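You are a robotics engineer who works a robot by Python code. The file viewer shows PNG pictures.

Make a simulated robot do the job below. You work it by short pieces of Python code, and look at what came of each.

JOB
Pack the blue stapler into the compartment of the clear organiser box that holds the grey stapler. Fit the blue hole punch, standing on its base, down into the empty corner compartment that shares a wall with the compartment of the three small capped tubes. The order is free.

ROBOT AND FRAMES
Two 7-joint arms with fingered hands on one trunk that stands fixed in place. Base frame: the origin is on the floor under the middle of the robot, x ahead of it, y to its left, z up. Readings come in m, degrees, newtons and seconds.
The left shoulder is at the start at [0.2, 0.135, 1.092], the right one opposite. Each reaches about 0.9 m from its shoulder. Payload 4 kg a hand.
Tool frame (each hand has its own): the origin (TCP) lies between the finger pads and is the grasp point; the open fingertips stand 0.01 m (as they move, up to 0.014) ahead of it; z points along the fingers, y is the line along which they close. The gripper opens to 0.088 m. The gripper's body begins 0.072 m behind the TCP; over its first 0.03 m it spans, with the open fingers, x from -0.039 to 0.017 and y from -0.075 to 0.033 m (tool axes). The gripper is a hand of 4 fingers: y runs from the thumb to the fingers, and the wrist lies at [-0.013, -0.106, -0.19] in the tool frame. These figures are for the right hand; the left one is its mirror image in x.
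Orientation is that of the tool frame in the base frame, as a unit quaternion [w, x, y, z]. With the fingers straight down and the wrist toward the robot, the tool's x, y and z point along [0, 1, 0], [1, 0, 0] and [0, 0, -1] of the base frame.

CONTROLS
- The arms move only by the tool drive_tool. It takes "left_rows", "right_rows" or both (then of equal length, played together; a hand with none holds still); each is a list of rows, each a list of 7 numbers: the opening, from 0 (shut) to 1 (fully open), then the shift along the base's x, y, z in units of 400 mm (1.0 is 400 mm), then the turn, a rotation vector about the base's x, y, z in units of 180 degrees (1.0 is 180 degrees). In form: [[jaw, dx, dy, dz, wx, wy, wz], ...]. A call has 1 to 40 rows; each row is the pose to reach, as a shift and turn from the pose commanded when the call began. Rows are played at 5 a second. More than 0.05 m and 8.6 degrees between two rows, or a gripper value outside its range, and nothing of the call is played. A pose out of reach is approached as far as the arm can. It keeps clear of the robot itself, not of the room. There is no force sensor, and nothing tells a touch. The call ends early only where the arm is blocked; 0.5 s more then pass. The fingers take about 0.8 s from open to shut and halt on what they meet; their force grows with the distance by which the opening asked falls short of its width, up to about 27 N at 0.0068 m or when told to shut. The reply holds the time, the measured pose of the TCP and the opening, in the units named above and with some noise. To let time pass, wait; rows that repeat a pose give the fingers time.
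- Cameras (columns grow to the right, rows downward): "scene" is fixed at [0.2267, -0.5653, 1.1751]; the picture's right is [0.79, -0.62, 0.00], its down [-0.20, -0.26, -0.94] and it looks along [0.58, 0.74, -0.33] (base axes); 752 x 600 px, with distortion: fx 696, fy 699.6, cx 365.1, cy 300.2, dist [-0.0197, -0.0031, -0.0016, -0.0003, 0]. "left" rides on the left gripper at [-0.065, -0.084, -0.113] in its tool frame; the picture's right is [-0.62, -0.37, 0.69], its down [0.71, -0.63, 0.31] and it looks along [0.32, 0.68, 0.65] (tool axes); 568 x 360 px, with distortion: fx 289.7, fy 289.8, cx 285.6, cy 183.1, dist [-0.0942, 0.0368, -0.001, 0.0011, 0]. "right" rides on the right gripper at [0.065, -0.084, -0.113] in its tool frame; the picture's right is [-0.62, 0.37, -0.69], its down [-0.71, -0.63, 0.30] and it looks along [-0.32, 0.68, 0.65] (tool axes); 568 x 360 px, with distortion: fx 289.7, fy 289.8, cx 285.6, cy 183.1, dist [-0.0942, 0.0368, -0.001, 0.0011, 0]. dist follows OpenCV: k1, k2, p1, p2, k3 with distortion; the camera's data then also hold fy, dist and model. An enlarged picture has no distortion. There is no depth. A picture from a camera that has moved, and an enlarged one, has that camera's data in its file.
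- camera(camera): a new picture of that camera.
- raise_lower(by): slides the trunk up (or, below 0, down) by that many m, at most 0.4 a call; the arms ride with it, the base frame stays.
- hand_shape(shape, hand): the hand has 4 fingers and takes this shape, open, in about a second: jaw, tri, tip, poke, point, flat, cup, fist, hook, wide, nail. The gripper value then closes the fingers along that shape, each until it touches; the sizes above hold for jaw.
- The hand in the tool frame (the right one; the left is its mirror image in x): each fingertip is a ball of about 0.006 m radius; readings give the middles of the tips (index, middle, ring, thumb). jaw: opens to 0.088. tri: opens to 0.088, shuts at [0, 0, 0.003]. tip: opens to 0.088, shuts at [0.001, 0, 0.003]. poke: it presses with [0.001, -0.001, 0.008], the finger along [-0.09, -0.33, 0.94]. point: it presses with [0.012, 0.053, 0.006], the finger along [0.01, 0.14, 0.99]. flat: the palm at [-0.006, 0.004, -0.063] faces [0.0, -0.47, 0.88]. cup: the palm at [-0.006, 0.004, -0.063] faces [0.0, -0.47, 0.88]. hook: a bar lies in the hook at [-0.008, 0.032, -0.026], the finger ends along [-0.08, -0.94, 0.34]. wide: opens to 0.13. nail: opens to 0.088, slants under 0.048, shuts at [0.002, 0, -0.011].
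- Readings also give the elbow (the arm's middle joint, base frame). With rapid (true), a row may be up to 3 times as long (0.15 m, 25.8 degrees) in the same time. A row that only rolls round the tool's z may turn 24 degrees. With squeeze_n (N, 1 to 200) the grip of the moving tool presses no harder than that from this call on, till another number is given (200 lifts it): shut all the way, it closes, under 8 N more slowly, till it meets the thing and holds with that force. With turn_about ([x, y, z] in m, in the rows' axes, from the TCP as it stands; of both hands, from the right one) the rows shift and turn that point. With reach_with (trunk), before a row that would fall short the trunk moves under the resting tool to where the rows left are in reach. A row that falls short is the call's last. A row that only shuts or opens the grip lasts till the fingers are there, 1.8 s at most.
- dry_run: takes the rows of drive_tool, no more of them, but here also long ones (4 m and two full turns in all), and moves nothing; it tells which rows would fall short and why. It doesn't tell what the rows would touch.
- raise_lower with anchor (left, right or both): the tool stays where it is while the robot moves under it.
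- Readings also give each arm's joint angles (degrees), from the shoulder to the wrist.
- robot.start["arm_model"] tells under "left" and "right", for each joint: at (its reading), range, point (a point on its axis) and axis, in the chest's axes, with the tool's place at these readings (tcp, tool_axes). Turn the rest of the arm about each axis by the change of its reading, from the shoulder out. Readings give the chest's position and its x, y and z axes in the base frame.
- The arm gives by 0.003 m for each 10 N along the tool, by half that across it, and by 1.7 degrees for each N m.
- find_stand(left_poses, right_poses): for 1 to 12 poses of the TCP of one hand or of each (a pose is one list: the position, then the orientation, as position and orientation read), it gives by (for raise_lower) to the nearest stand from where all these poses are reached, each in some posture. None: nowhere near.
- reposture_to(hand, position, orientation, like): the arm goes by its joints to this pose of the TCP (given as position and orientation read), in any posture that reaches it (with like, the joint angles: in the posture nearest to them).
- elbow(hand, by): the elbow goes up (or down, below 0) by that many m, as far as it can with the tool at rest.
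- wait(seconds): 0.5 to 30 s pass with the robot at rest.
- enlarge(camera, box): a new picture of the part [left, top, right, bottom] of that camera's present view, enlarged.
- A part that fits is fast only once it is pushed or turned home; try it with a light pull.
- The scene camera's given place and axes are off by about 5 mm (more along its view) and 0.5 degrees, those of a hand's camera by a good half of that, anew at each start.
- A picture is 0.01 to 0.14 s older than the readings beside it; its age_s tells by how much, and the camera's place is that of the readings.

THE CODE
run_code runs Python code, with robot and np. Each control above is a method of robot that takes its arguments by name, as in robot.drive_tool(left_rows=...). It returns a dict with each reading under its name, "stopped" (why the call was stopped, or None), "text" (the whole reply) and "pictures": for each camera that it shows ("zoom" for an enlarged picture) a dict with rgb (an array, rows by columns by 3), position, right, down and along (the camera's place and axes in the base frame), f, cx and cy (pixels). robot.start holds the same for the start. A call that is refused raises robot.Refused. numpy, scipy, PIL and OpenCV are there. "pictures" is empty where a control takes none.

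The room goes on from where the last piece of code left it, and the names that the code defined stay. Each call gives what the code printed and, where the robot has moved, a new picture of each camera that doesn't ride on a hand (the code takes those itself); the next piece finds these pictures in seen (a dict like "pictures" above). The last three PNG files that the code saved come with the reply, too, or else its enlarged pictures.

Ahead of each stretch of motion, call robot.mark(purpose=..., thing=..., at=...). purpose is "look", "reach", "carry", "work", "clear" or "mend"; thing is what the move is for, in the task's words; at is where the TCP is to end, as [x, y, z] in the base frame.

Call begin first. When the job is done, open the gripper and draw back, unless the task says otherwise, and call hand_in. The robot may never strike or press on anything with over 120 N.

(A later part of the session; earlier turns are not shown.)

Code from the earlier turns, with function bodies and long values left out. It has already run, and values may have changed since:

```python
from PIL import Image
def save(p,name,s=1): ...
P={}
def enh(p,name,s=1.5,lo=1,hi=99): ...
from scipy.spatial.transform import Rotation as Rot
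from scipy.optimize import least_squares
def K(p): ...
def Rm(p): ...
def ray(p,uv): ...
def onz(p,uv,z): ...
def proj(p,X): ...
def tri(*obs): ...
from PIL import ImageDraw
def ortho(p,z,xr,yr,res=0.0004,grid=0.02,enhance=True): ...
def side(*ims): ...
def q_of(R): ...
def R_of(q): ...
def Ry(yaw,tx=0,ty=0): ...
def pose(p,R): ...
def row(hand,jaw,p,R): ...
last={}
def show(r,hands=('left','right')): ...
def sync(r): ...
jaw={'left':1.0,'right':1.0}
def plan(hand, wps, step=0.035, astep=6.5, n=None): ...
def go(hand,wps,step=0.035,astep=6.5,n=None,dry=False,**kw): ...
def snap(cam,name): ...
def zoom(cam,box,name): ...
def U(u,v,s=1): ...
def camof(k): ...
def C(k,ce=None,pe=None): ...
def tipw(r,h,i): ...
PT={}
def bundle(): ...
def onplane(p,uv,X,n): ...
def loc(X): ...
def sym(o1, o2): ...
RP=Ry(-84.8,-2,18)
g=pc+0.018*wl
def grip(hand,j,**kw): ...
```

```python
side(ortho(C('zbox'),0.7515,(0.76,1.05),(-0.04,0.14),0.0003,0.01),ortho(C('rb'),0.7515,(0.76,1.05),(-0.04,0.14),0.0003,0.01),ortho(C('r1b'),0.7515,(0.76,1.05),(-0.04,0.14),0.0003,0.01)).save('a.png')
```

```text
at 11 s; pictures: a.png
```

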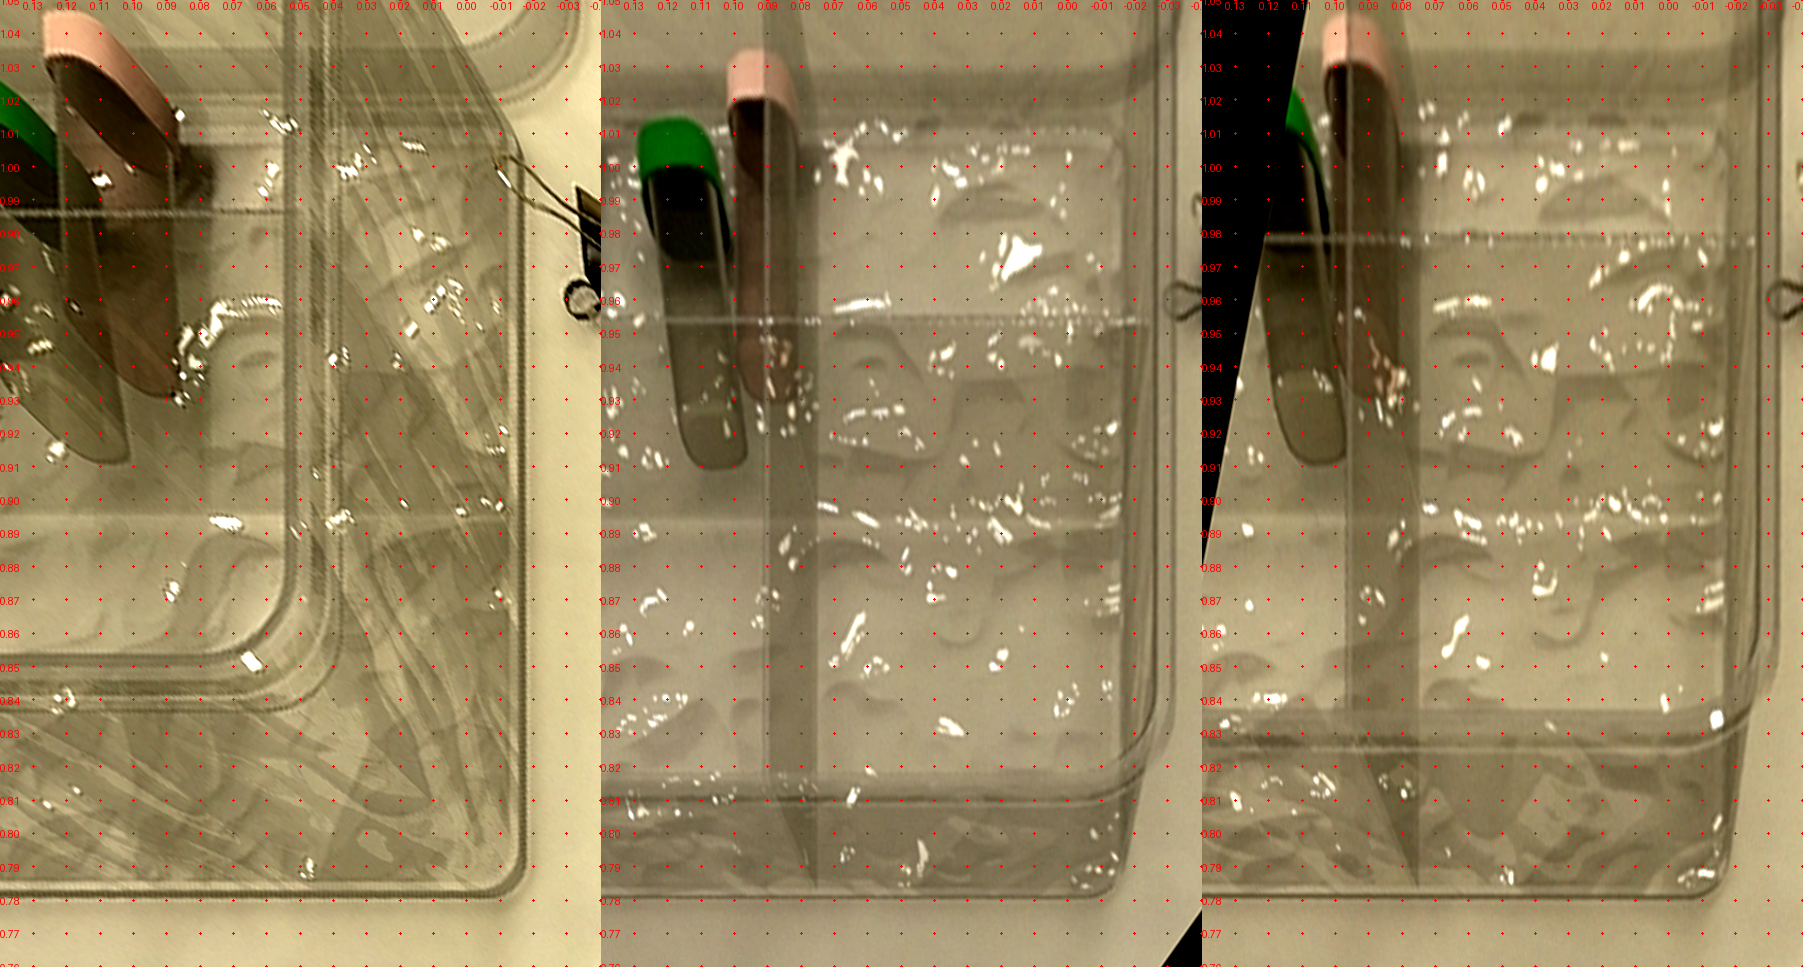

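```python
RQ=Ry(0,-2,18)
wp=[([0.85,-0.15,0.862],Ry(-62,-2,18),0.0),([0.925,-0.005,0.868],Ry(-14,-2,18),0.0),([0.953,0.040,0.855],RQ,0.0)]
t=robot.dry_run(right_rows=plan('right',wp+[([0.952,0.040,0.787],RQ,0.0)],0.028,5.5))['text'];print(t)
if t.startswith('every row'):
    go('right',wp,step=0.028,astep=5.5)
    snap('right','r6');save(P['r6'],'a.png',2)
    zoom('scene',[430,240,590,420],'zp7');enh(P['zp7'],'b.png',1.6,0.1,99.9)
```

```text
every row is in reach
right fingertips at the last pose, as now bent (base frame): [[0.984, 0.047, 0.789], [0.986, 0.034, 0.784], [0.946, 0.003, 0.834], [0.917, 0.041, 0.784]]
t 15.7 stopped None
right [0.9528, 0.0411, 0.8574] w 0.0 y [ 0.9995 -0.0104  0.0299] z [ 0.0316  0.3074 -0.9511] 
  tips [[0.007, 0.001, 0.0031], [-0.0074, 0.0011, 0.0023], [-0.0212, -0.0055, -0.0529], [0.0005, 0.0022, 0.0016]] 
  q [9.6, 72.8, 55.7, 49.3, -64.7, 36.2, 43.0] cmd [0.953 0.04  0.855]
chest [0.2019, 0.0007, 0.9908]
at 16 s; pictures: scene, a.png, b.png
```

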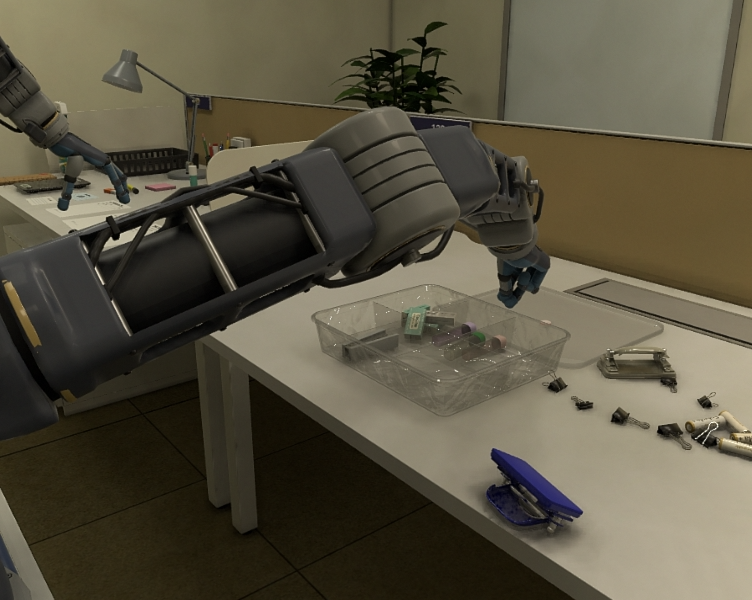

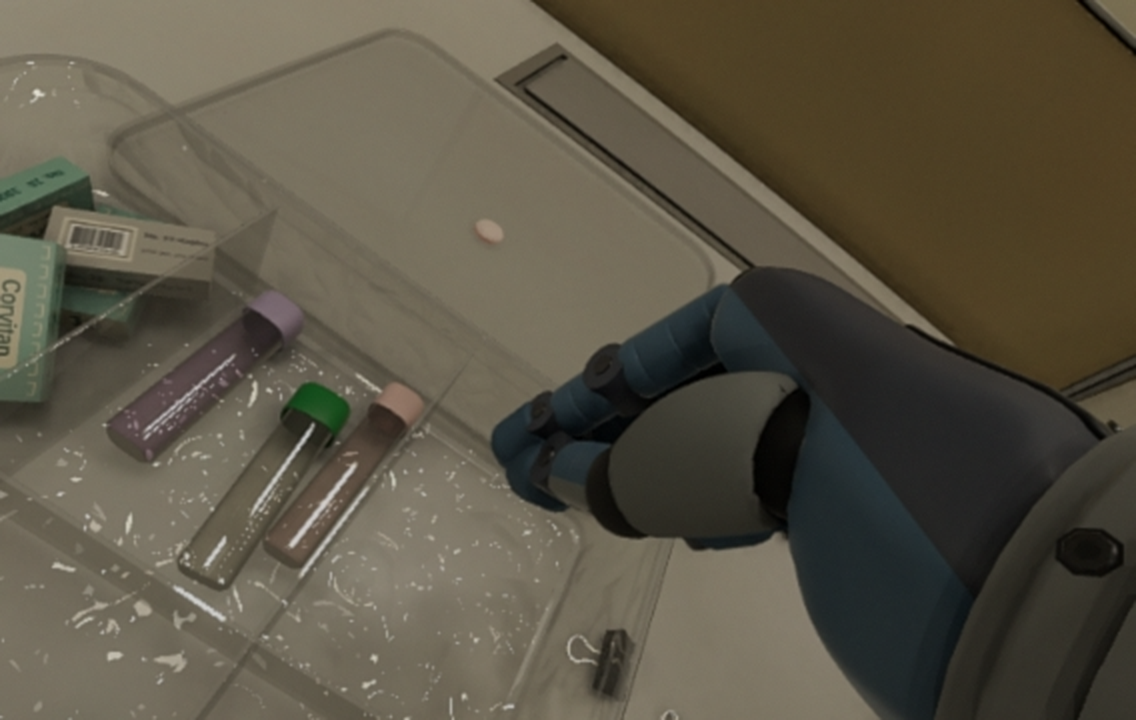

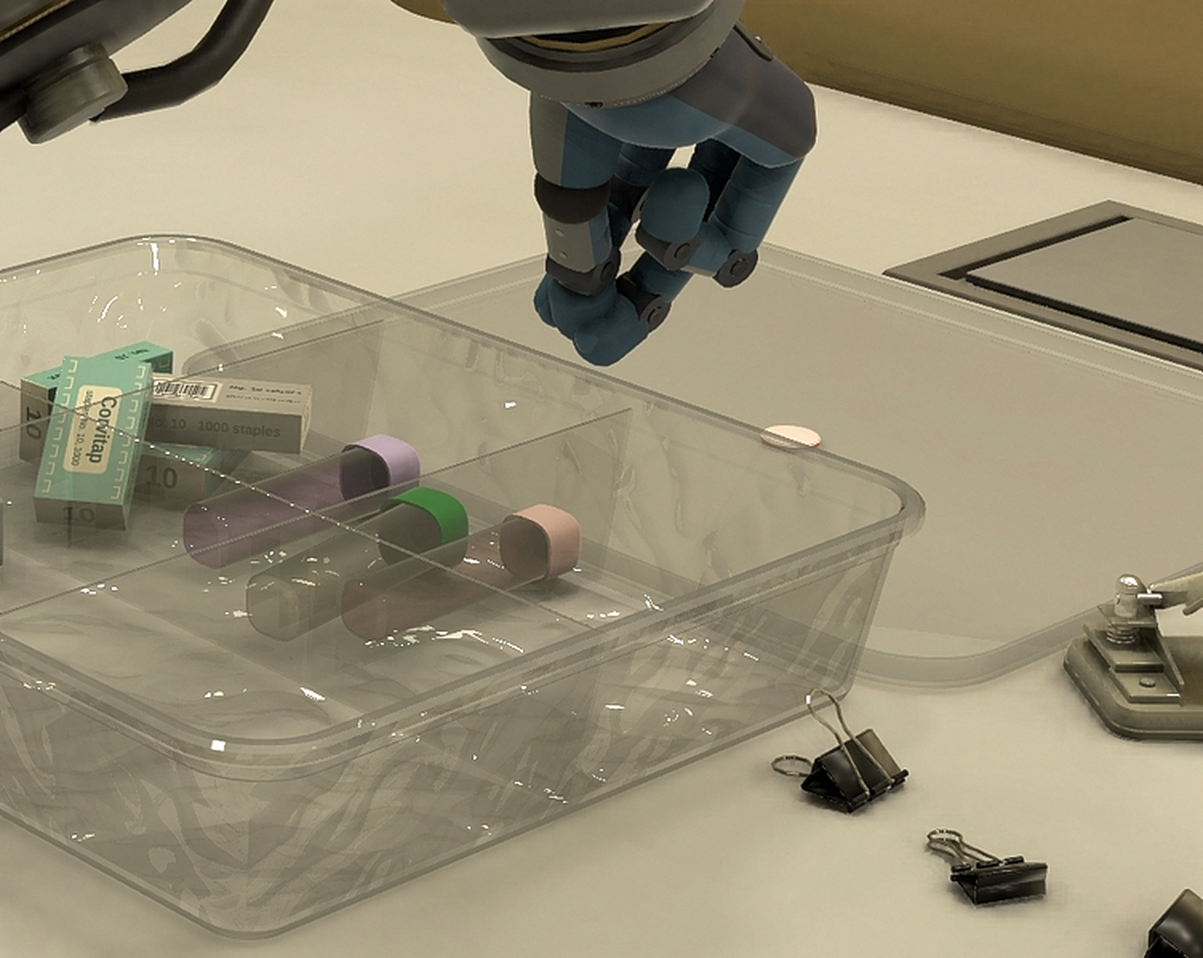

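```python
zoom('scene',[475,435,595,545],'zq1');enh(P['zq1'],'a.png',2,0.1,99.9)
zoom('right',[100,150,380,360],'r6b');enh(P['r6b'],'b.png',2.5,0.1,99.9)
ortho(C('zq1'),0.7505,(0.66,0.84),(-0.29,-0.10),0.0002,0.01).save('c.png')
```

```text
at 18 s; pictures: a.png, b.png, c.png
```

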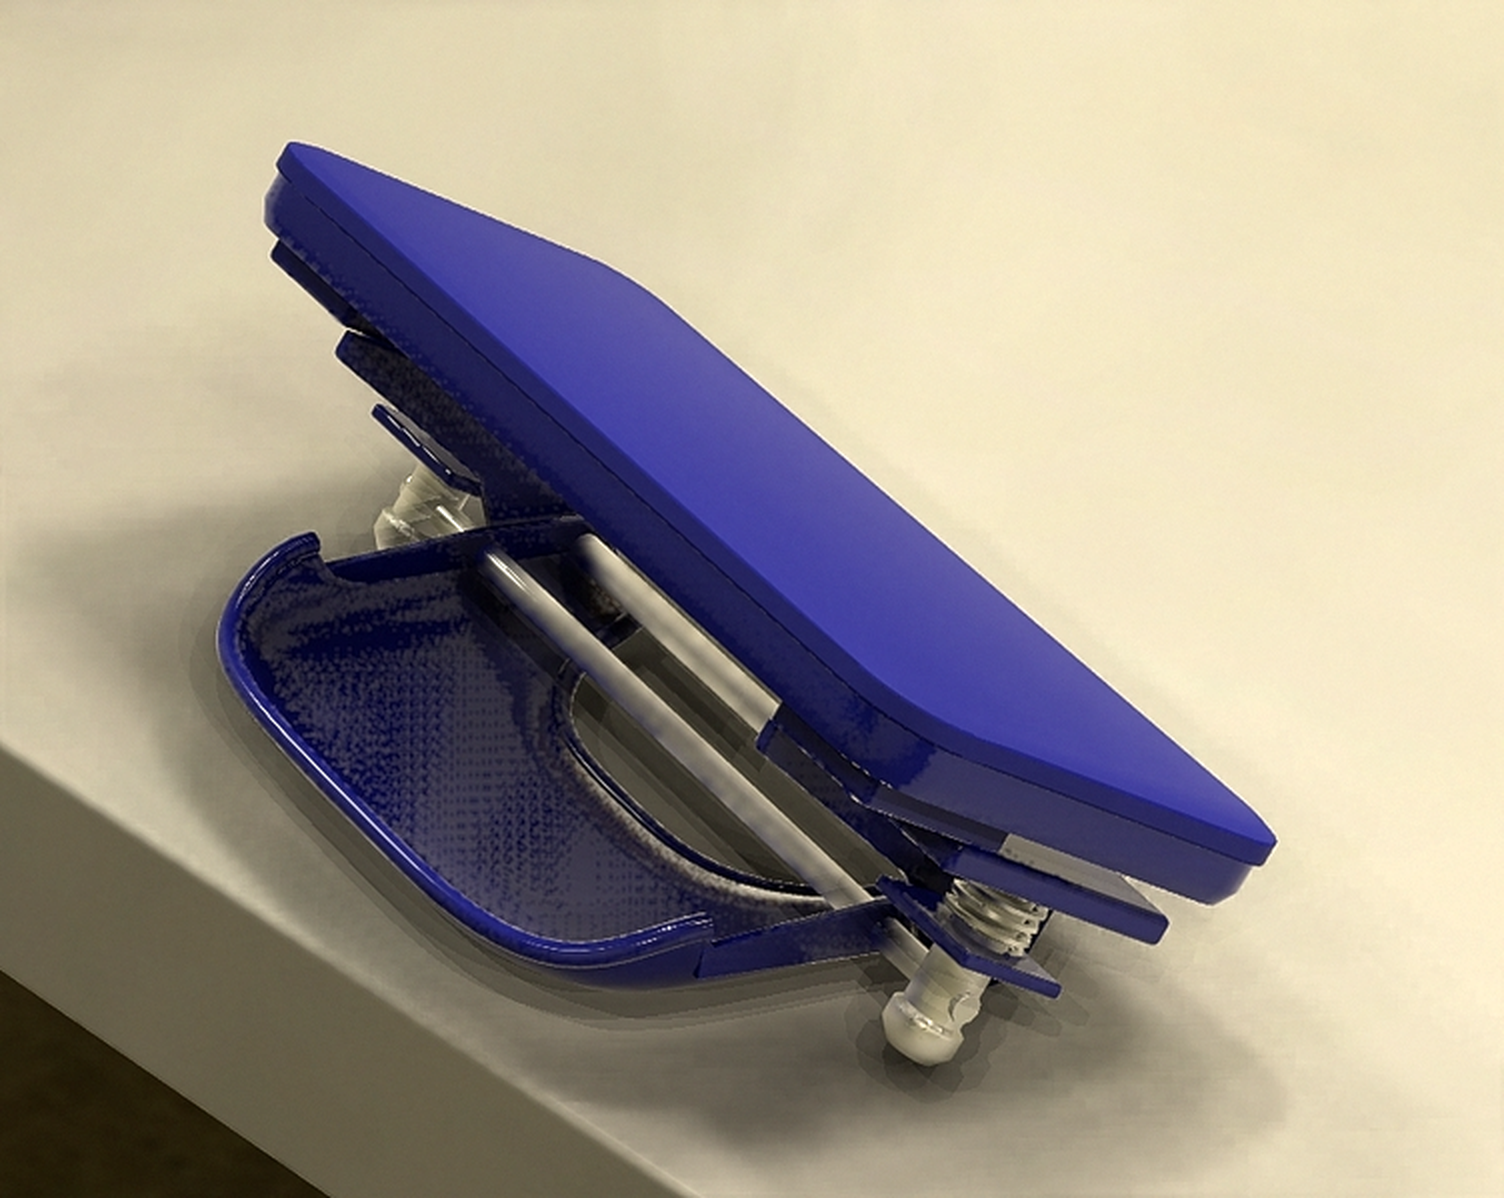

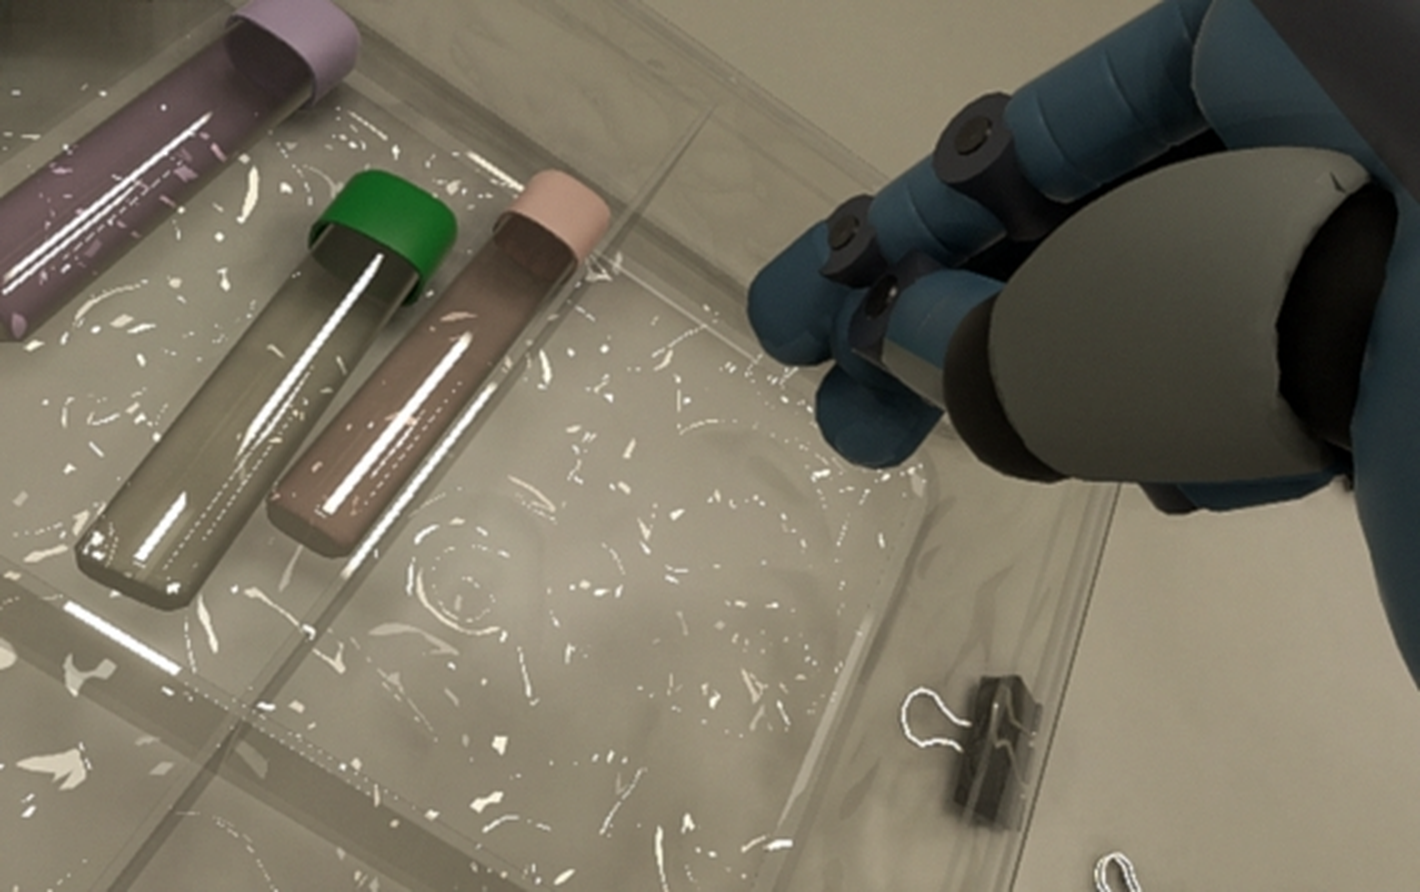

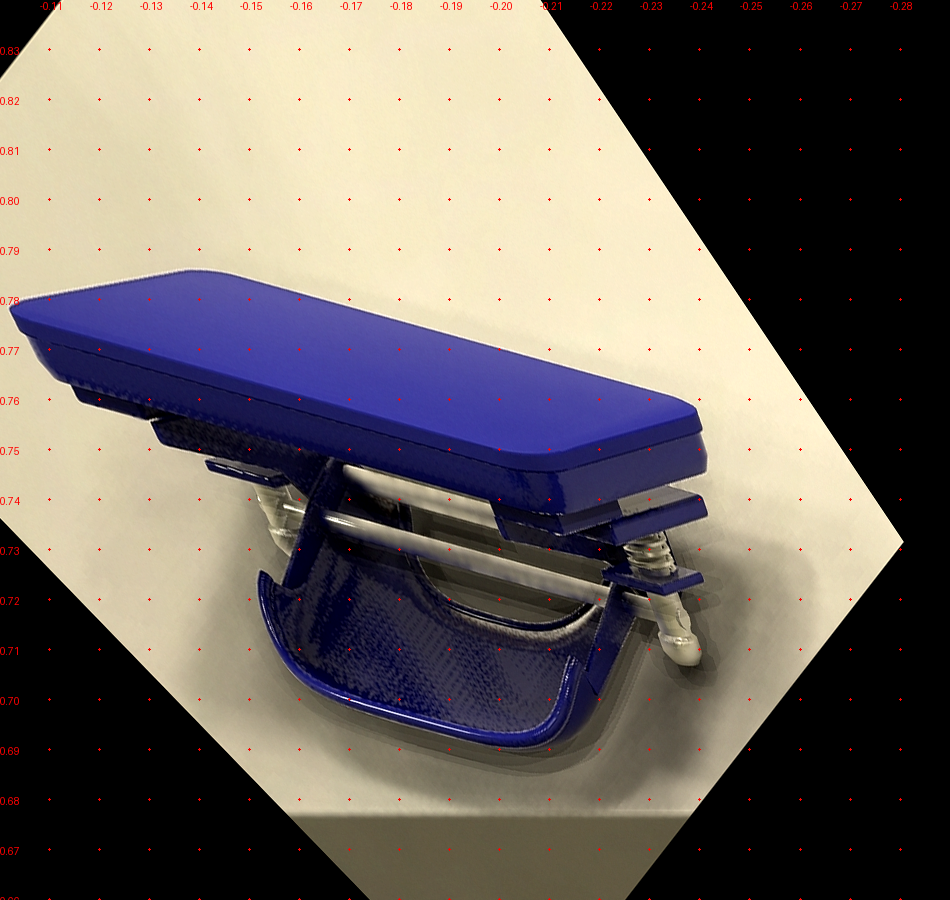

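```python
def crop(k,b,s=7,g=2.2):
    a=np.clip(P[k]['rgb'].astype(float)*g,0,255).astype(np.uint8)
    return Image.fromarray(a).crop(b).resize(((b[2]-b[0])*s,(b[3]-b[1])*s),Image.BICUBIC)
b=(170,165,330,360)
side(crop('r3',b,4),crop('r4',b,4),crop('r5',b,4)).save('a.png')
a4=np.array(crop('r4',b,5)).astype(float);a5=np.array(crop('r5',b,5)).astype(float)
o=np.stack([a4.mean(2),a5.mean(2),a5.mean(2)],2);Image.fromarray(np.clip(o*1.6,0,255).astype(np.uint8)).save('b.png')
```

```text
at 18 s; pictures: a.png, b.png
```

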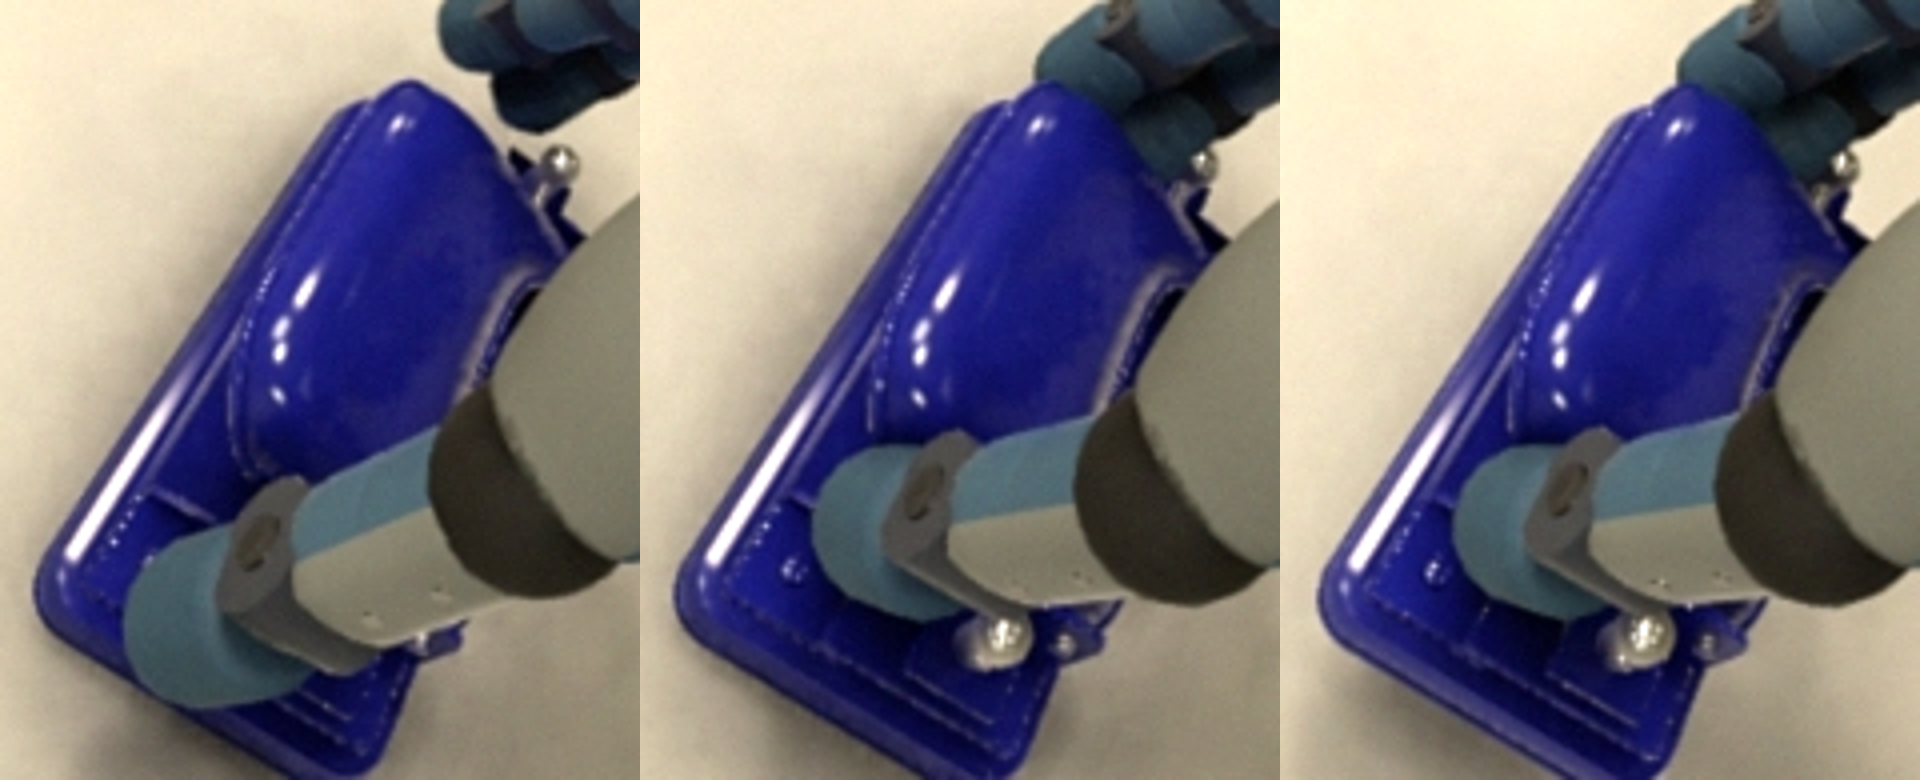

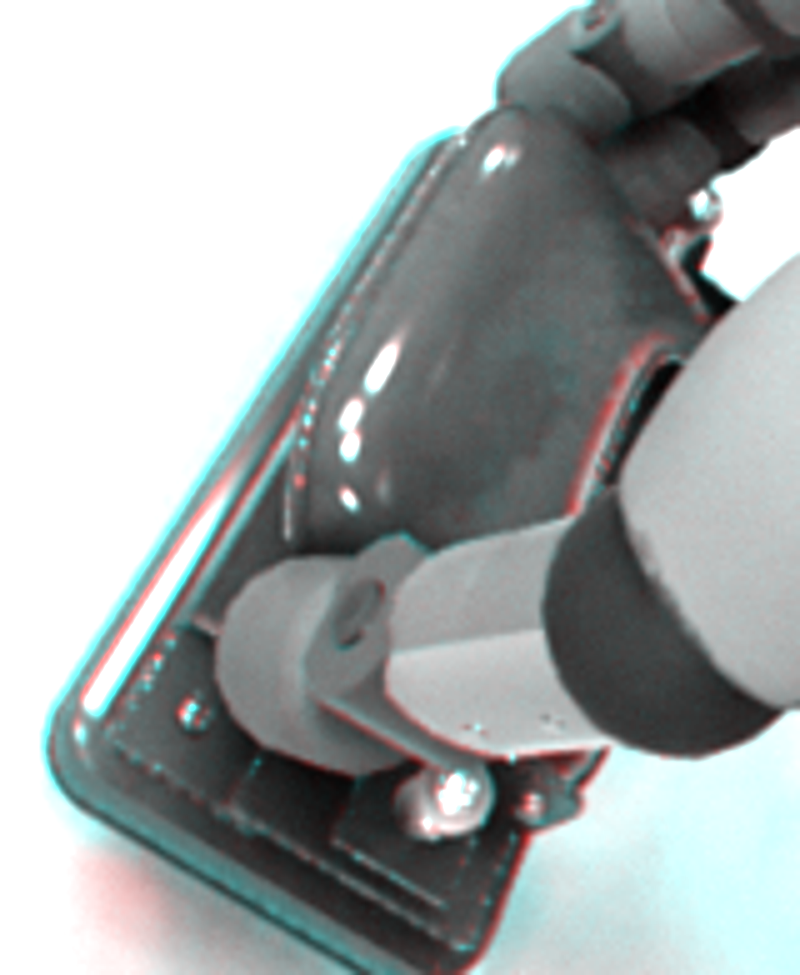

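```python
def rr(a,w0,w1,r,z,n=6):
    pts=[]
    for (cu,cw,a0) in [(a-r,w1-r,0),(-a+r,w1-r,90),(-a+r,w0+r,180),(a-r,w0+r,270)]:
        for t in np.radians(np.linspace(a0,a0+90,n)): pts.append([cu+r*np.cos(t),cw+r*np.sin(t),z])
    return np.array(pts+[pts[0]])
BASE0=rr(0.052,-0.0175,0.033,0.007,0);BASE1=rr(0.0505,-0.016,0.0315,0.006,0.008)
MP={'pinL':[0.04,0,0.030],'pinR':[-0.04,0,0.030],'rimL':[0.0325,0.0184,0.0314],'rimR':[-0.0325,0.0184,0.0314],'flapL':[0.0309,0.0166,0.0359],'flapR':[-0.0309,0.0166,0.0359],'arrow':[0,-0.0136,0.008],'rivL':[0.0398,0.0224,0.0105],'rivR':[-0.0398,0.0224,0.0105]}
def Tp(x,pts):
    # x: origin(3), yaw of w, roll about u (0 upright), pitch ; model axes (u,w,z) -> (y,x,z)
    R=Rot.from_euler('ZYX',[x[3],x[4],x[5]],degrees=True).as_matrix()
    pts=np.atleast_2d(pts);return x[:3]+pts[:,[1,0,2]]@R.T
def segd(q,poly):
    a=poly[:-1];d=poly[1:]-a;t=np.clip(((q-a)*d).sum(1)/((d*d).sum(1)+1e-12),0,1);return np.linalg.norm(a+t[:,None]*d-q,axis=1).min()
def overlay(k,x,name,s=2,extra=()):
    enh(P[k],name,s,0.1,99.9);im=Image.open(name);d=ImageDraw.Draw(im);c=C(k)
    for poly in(BASE0,BASE1): d.line([tuple(q) for q in (proj(c,Tp(x,poly))+.5)*s-.5],fill=(255,60,0),width=1)
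    for q in list(proj(c,Tp(x,list(MP.values()))))+[proj(c,e)[0] for e in extra]:
        q=(q+.5)*s-.5;d.ellipse([q[0]-3,q[1]-3,q[0]+3,q[1]+3],outline=(0,255,0))
    im.save(name)
c=C('zq1')
def f(x):
    out=[]
    for n,uv in[('pinR',(925,1030)),('rimR',(708,918)),('rimL',(316,537)),('flapR',(698,975))]: out+=list(proj(c,Tp(x,MP[n]))[0]-U(*uv,2))
    b=proj(c,Tp(x,BASE0))
    for uv in[(292,144),(450,205),(630,278),(900,497),(1200,760),(1275,838),(1120,797),(960,740),(700,535),(400,245)]: out.append(segd(np.array(U(*uv,2)),b))
    out.append((Tp(x,MP['pinR'])[0,2]-0.7540)/0.0002);out.append(x[5]/0.2)
    return out
s=least_squares(f,[0.735,-0.205,0.782,-15,-155,0],x_scale=[.001]*3+[1]*3);xq=s.x;print(xq,s.fun)
overlay('zq1',xq,'a.png')
for n,m in dict(E=(0,-0.0125,0.026),B=(0,0.0315,0.008),B0=(0,0.033,0),T=(0,0.034,0.039),L=(0,-0.0175,0.001)).items(): print(n,Tp(xq,m))
```

```text
[   0.7333   -0.2037    0.7792  -16.8485 -149.6561    0.6017] [-4.5795 -2.5278  1.9155 11.0759 -1.1915  3.0648 -3.9796  1.4751  1.5502
  6.2298  3.5656  1.3194  1.0939  1.4209  2.9713  3.4024  4.7817  0.9878
 -1.393   3.0083]
E [[ 0.731  -0.2033  0.7505]]
B [[ 0.7034 -0.1948  0.7883]]
B0 [[ 0.7061 -0.1955  0.7959]]
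T [[ 0.6863 -0.1899  0.7628]]
L [[ 0.7473 -0.208   0.7695]]
at 18 s; pictures: a.png
```

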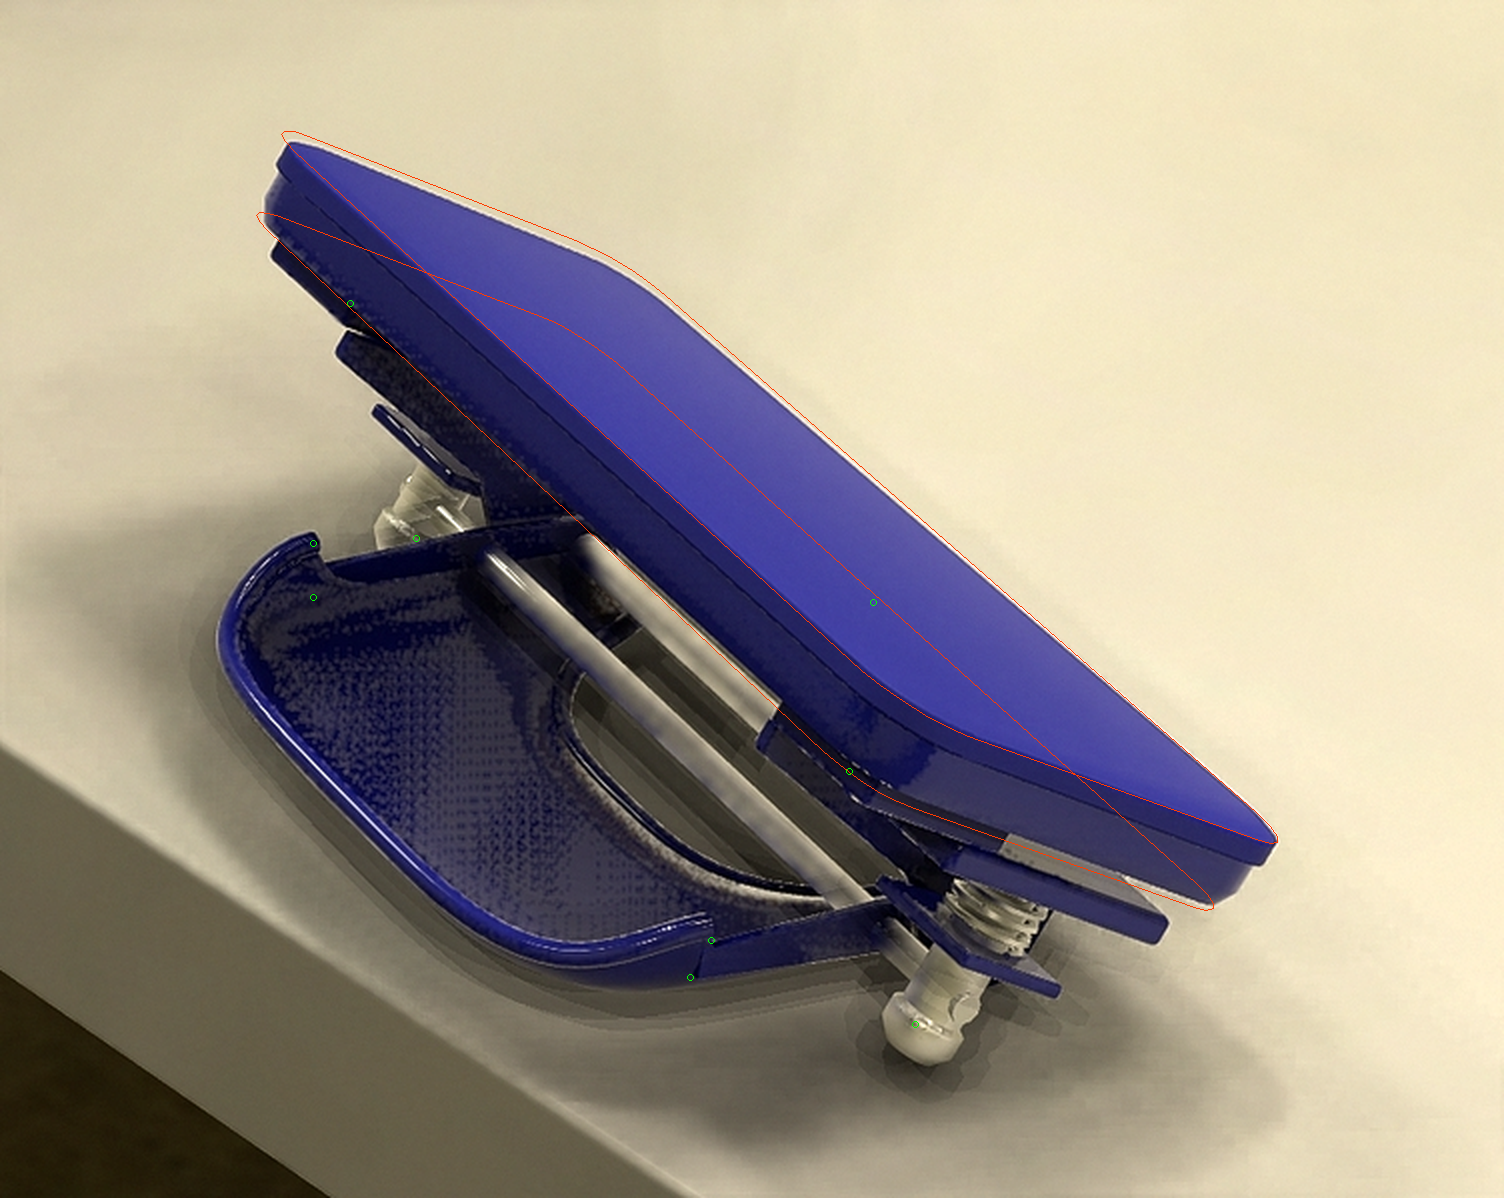

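```python
T0=np.array([0.8173,-0.2177,0.786])
def tj(k,uv,x): 
    X=onplane(C(k),U(*uv,1.6),T0+RP[:,0]*x,RP[:,0]);return RP.T@(X-T0)
print('open ring PIP',tj('zp4',(617,458),-0.029),'DIP',tj('zp4',(463,355),-0.028))
print('open mid PIP',tj('zp4',(942,443),-0.015),'DIP',tj('zp4',(958,585),-0.014))
print('open thumb IP',tj('zp4',(293,242),-0.008))
print('grip mid PIP',tj('zp5',(918,448),-0.015),'DIP',tj('zp5',(898,570),-0.014))
print('grip thumb IP',tj('zp5',(336,263),-0.008))
yawS=-16
sd=np.array([np.cos(np.radians(yawS)),np.sin(np.radians(yawS)),0])
E=Tp(xq,(0,-0.0125,0.026))[0]
RS=Ry(yawS,-6,0);FT=np.array([0,0.0495,0.002])
def tcpF(s,h): return E+sd*s+[0,0,h]-RS@FT
wp=[([0.85,-0.04,0.885],Ry(-5,-4,10),0.4),(tcpF(-0.045,0.115),RS,1.0),(tcpF(-0.052,0.06),RS,1.0),(tcpF(-0.050,0.037),RS,1.0)]
print([w[0] for w in wp])
go('right',wp,dry=True)
```

```text
open ring PIP [-0.029   0.0171 -0.0256] DIP [-0.028  -0.0042 -0.0319]
open mid PIP [-0.015   0.0524 -0.0342] DIP [-0.014   0.0527 -0.0096]
open thumb IP [-0.008  -0.0429 -0.0171]
grip mid PIP [-0.015   0.0493 -0.0317] DIP [-0.014   0.0449 -0.008 ]
grip thumb IP [-0.008  -0.0365 -0.0163]
[[0.85, -0.04, 0.885], array([ 0.6402, -0.1773,  0.8623]), array([ 0.6335, -0.1754,  0.8073]), array([ 0.6354, -0.1759,  0.7843])]
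16 every row is in reach
right fingertips at the last pose, as now bent (base frame): [[0.637, -0.169, 0.783], [0.627, -0.183, 0.786], [0.621, -0.194, 0.838], [0.644, -0.18, 0.788]]
at 18 s; pictures: scene
```

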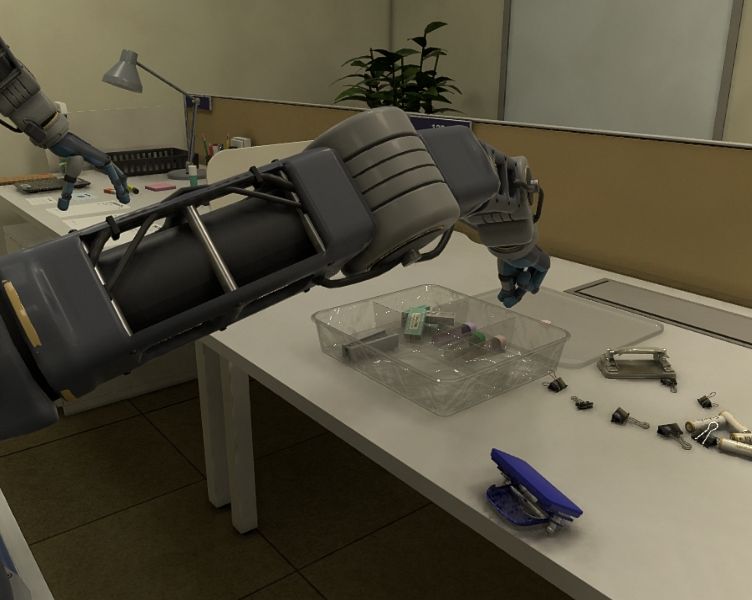

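```python
RS=Ry(yawS,-10,0)
wp=[([0.83,-0.05,0.885],Ry(-5,-5,10),0.4),(tcpF(-0.040,0.110),RS,1.0),(tcpF(-0.050,0.065),RS,1.0),(tcpF(-0.050,0.038),RS,1.0)]
robot.mark(purpose='mend',thing='blue hole punch',at=[float(x) for x in wp[-1][0]])
go('right',wp,step=0.03)
snap('right','r7');save(P['r7'],'a.png',2)
zoom('scene',[420,400,610,560],'zq2');enh(P['zq2'],'b.png',1.6,0.1,99.9)
```

```text
t 21.8 stopped None
right [0.6358, -0.1769, 0.7826] w 0.0857 y [ 0.9476 -0.2671  0.1754] z [ 0.168  -0.0503 -0.9845] 
  tips [[0.0082, 0.0492, 0.0012], [-0.0072, 0.0501, 0.0027], [-0.0206, -0.0058, -0.0464], [-0.0002, -0.0503, 0.0016]] 
  q [40.7, 44.6, 42.8, 140.5, -148.5, 53.8, 143.3] cmd [ 0.6358 -0.176   0.7819]
chest [0.2016, 0.0005, 0.9911]
at 22 s; pictures: scene, a.png, b.png
```

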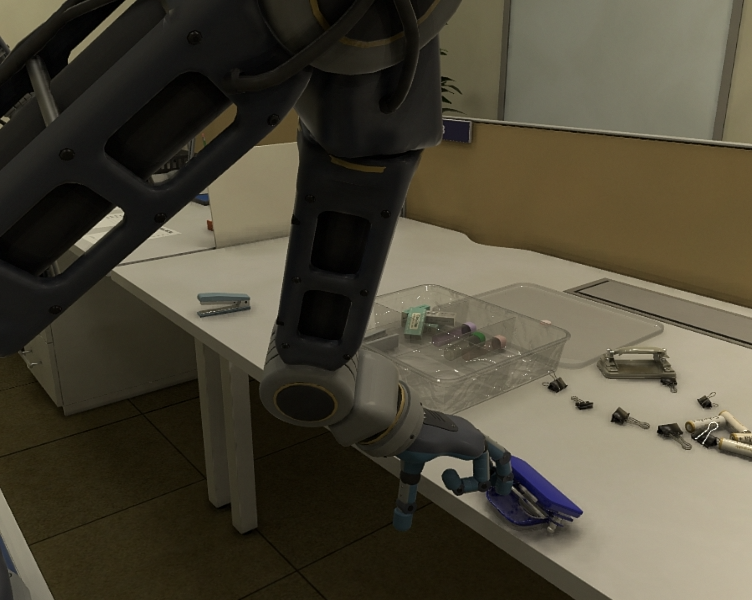

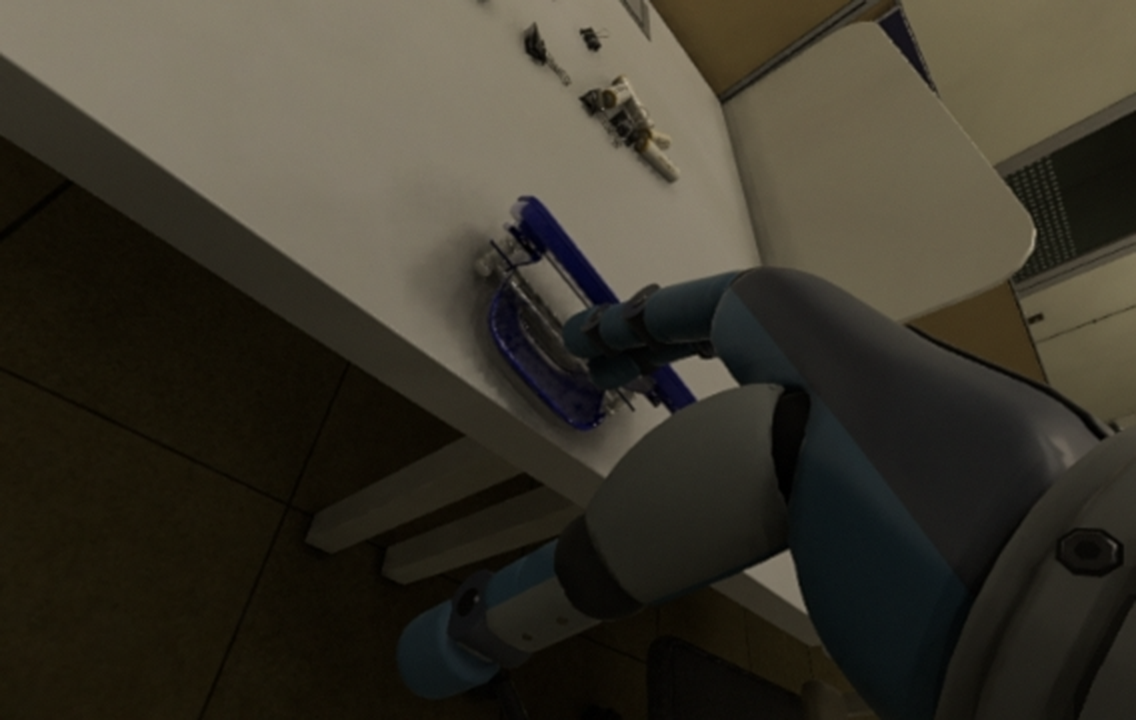

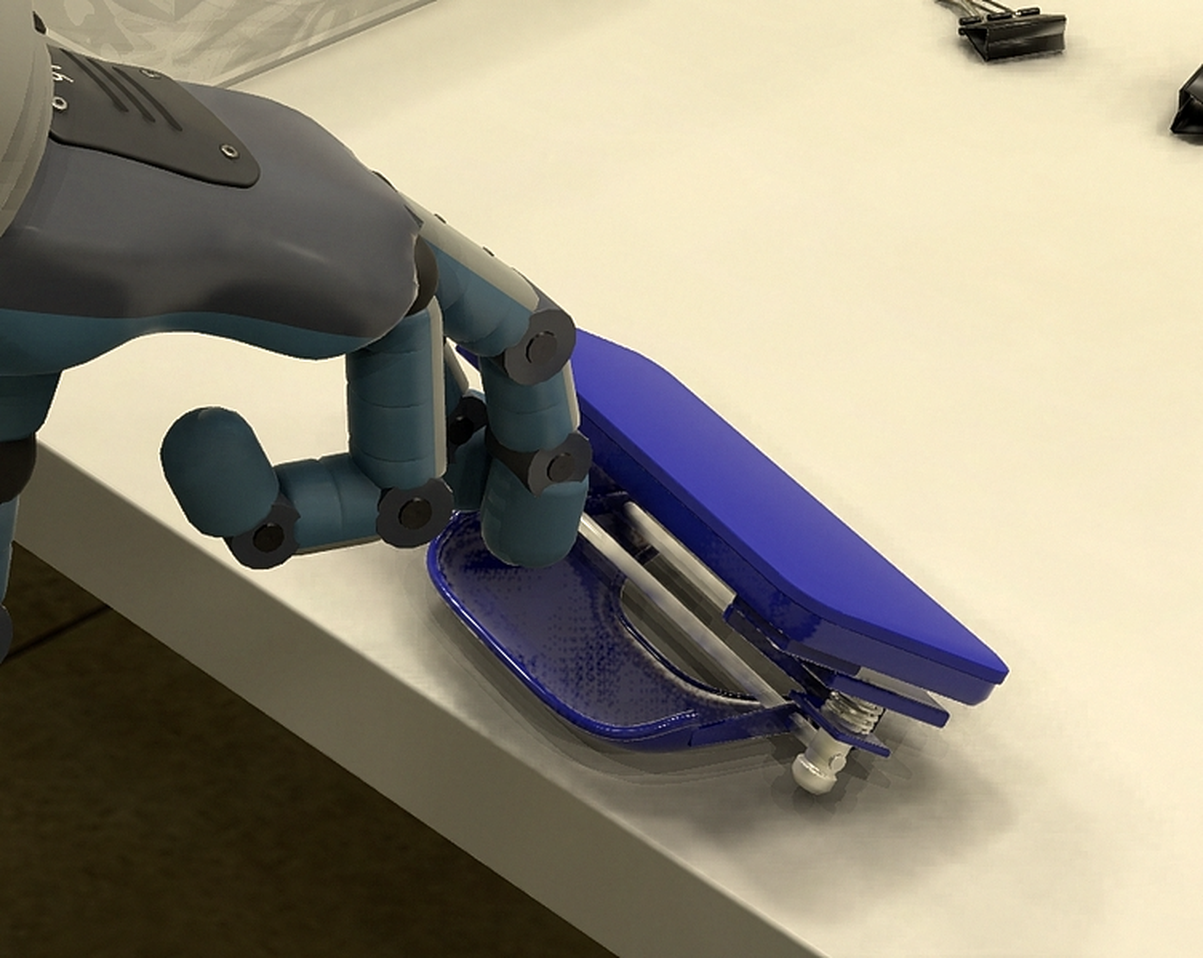

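```python
zoom('right',[220,85,370,230],'r7p');overlay('r7p',xq,'a.png',2.5,[tipw(last,'right',0),tipw(last,'right',1)])
for i in(0,1): d=tipw(last,'right',i)-E;print(d@sd,d@np.cross([0,0,1],sd),d[2])
sw=[(-0.037,0.0355),(-0.0256,0.041),(-0.0136,0.0445),(0.002,0.0445)]
go('right',[(tcpF(*a),RS,1.0) for a in sw],step=0.005,dry=True)
```

```text
-0.05018863146410486 0.007569838832437455 0.0395277455673162
-0.048977144853931696 -0.00782897116792752 0.03825144201171882
13 every row is in reach
right fingertips at the last pose, as now bent (base frame): [[0.735, -0.196, 0.796], [0.732, -0.211, 0.795], [0.667, -0.207, 0.835], [0.639, -0.177, 0.78]]
at 22 s; pictures: scene, a.png
```

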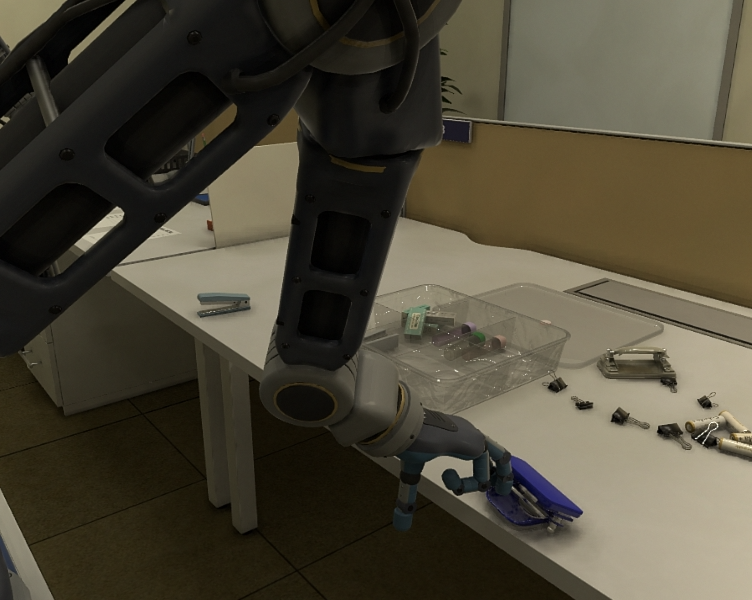

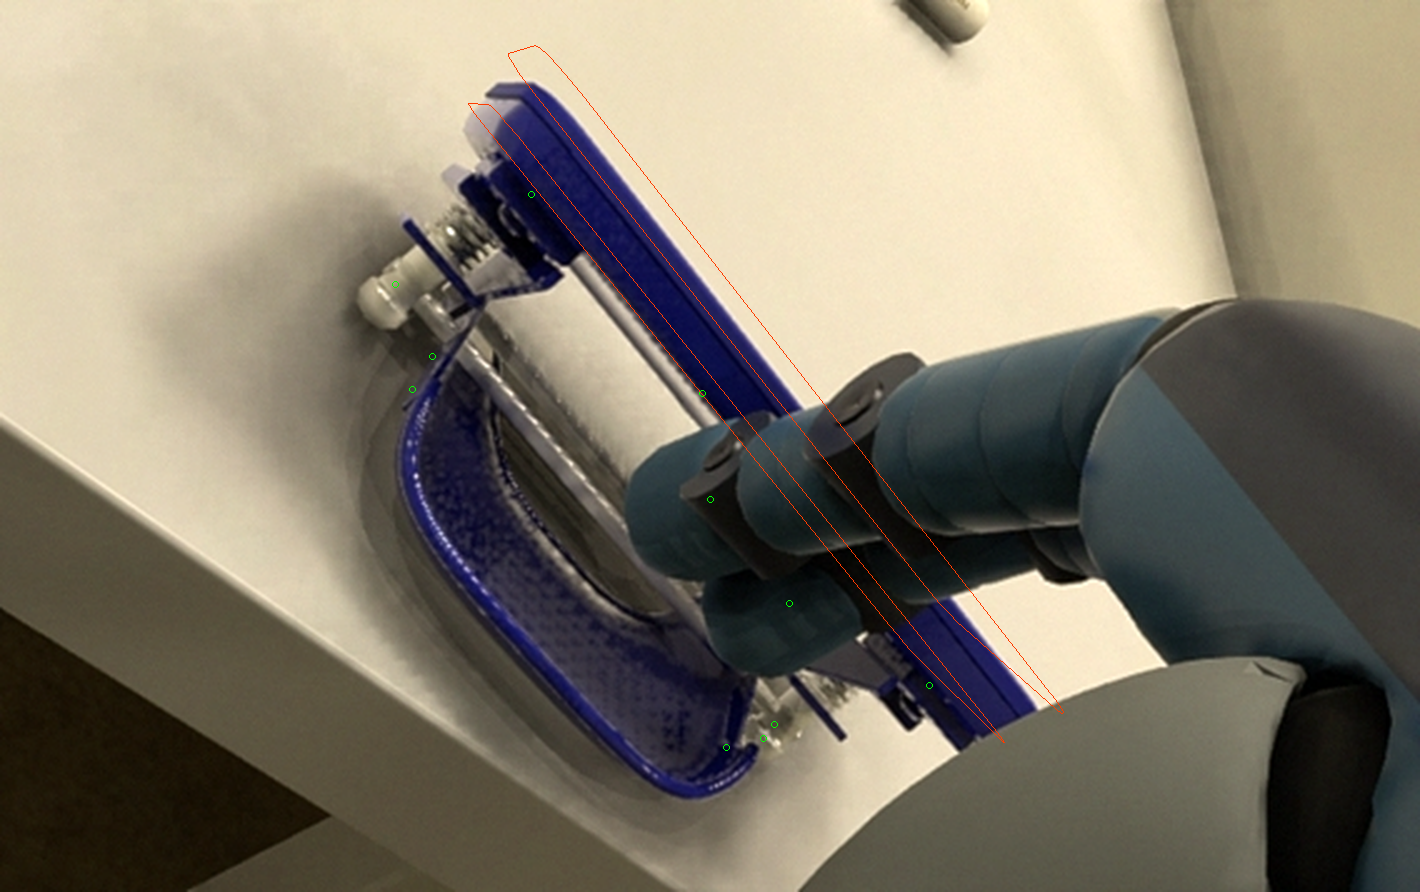

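```python
print('pinR',tri((C('zq1'),U(925,1030,2)),(C('r7p'),U(775,738,2.5))))
print('pinL',tri((C('zq1'),U(405,535,2)),(C('r7p'),U(384,303,2.5))))
print('rimR',tri((C('zq1'),U(708,918,2)),(C('r7p'),U(748,746,2.5))))
c=C('zq1');c2=C('r7p')
def f(x):
    out=[]
    for n,uv in[('pinR',(925,1030)),('rimR',(708,918)),('rimL',(316,537)),('flapR',(698,975))]: out+=list(proj(c,Tp(x,MP[n]))[0]-U(*uv,2))
    b=proj(c,Tp(x,BASE0))
    for uv in[(292,144),(450,205),(630,278),(900,497),(1200,760),(1275,838),(1120,797),(960,740),(700,535),(400,245)]: out.append(segd(np.array(U(*uv,2)),b))
    b=proj(c2,Tp(x,BASE0))
    for uv in[(500,84),(540,90),(650,222),(790,400),(1030,705)]: out.append(segd(np.array(U(*uv,2.5)),b))
    out+=list(proj(c2,Tp(x,MP['pinL']))[0]-U(384,303,2.5))
    return out
s=least_squares(f,xq,x_scale=[.001]*3+[1]*3);xq=s.x;print(xq,s.fun)
for n,m in dict(E=(0,-0.0125,0.026),B=(0,0.0315,0.008),B0=(0,0.033,0),T=(0,0.034,0.039),L=(0,-0.0175,0.001)).items(): print(n,Tp(xq,m))
```

```text
pinR (array([ 0.7065, -0.2392,  0.7535]), array([0.0008, 0.0008]))
pinL (array([ 0.7281, -0.1611,  0.7526]), array([0.0013, 0.0013]))
rimR (array([ 0.6934, -0.2247,  0.7615]), array([0.0017, 0.0017]))
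[   0.7336   -0.2038    0.7789  -17.7353 -149.8497    1.2774] [-4.6197 -2.3402  1.2335 11.0309  0.889   5.429  -4.3767  1.6157  2.1993
  4.4215  2.6278  1.4031  1.0734  1.1138  3.3359  3.7137  3.894   1.8405
  7.6704  3.6629  4.9753  4.1123  5.7831  4.0775 -6.9597]
E [[ 0.7313 -0.2036  0.7502]]
B [[ 0.7037 -0.1944  0.7878]]
B0 [[ 0.7064 -0.1951  0.7955]]
T [[ 0.6867 -0.1897  0.7623]]
L [[ 0.7475 -0.2082  0.7693]]
at 22 s; pictures: none, as the robot has not moved
```

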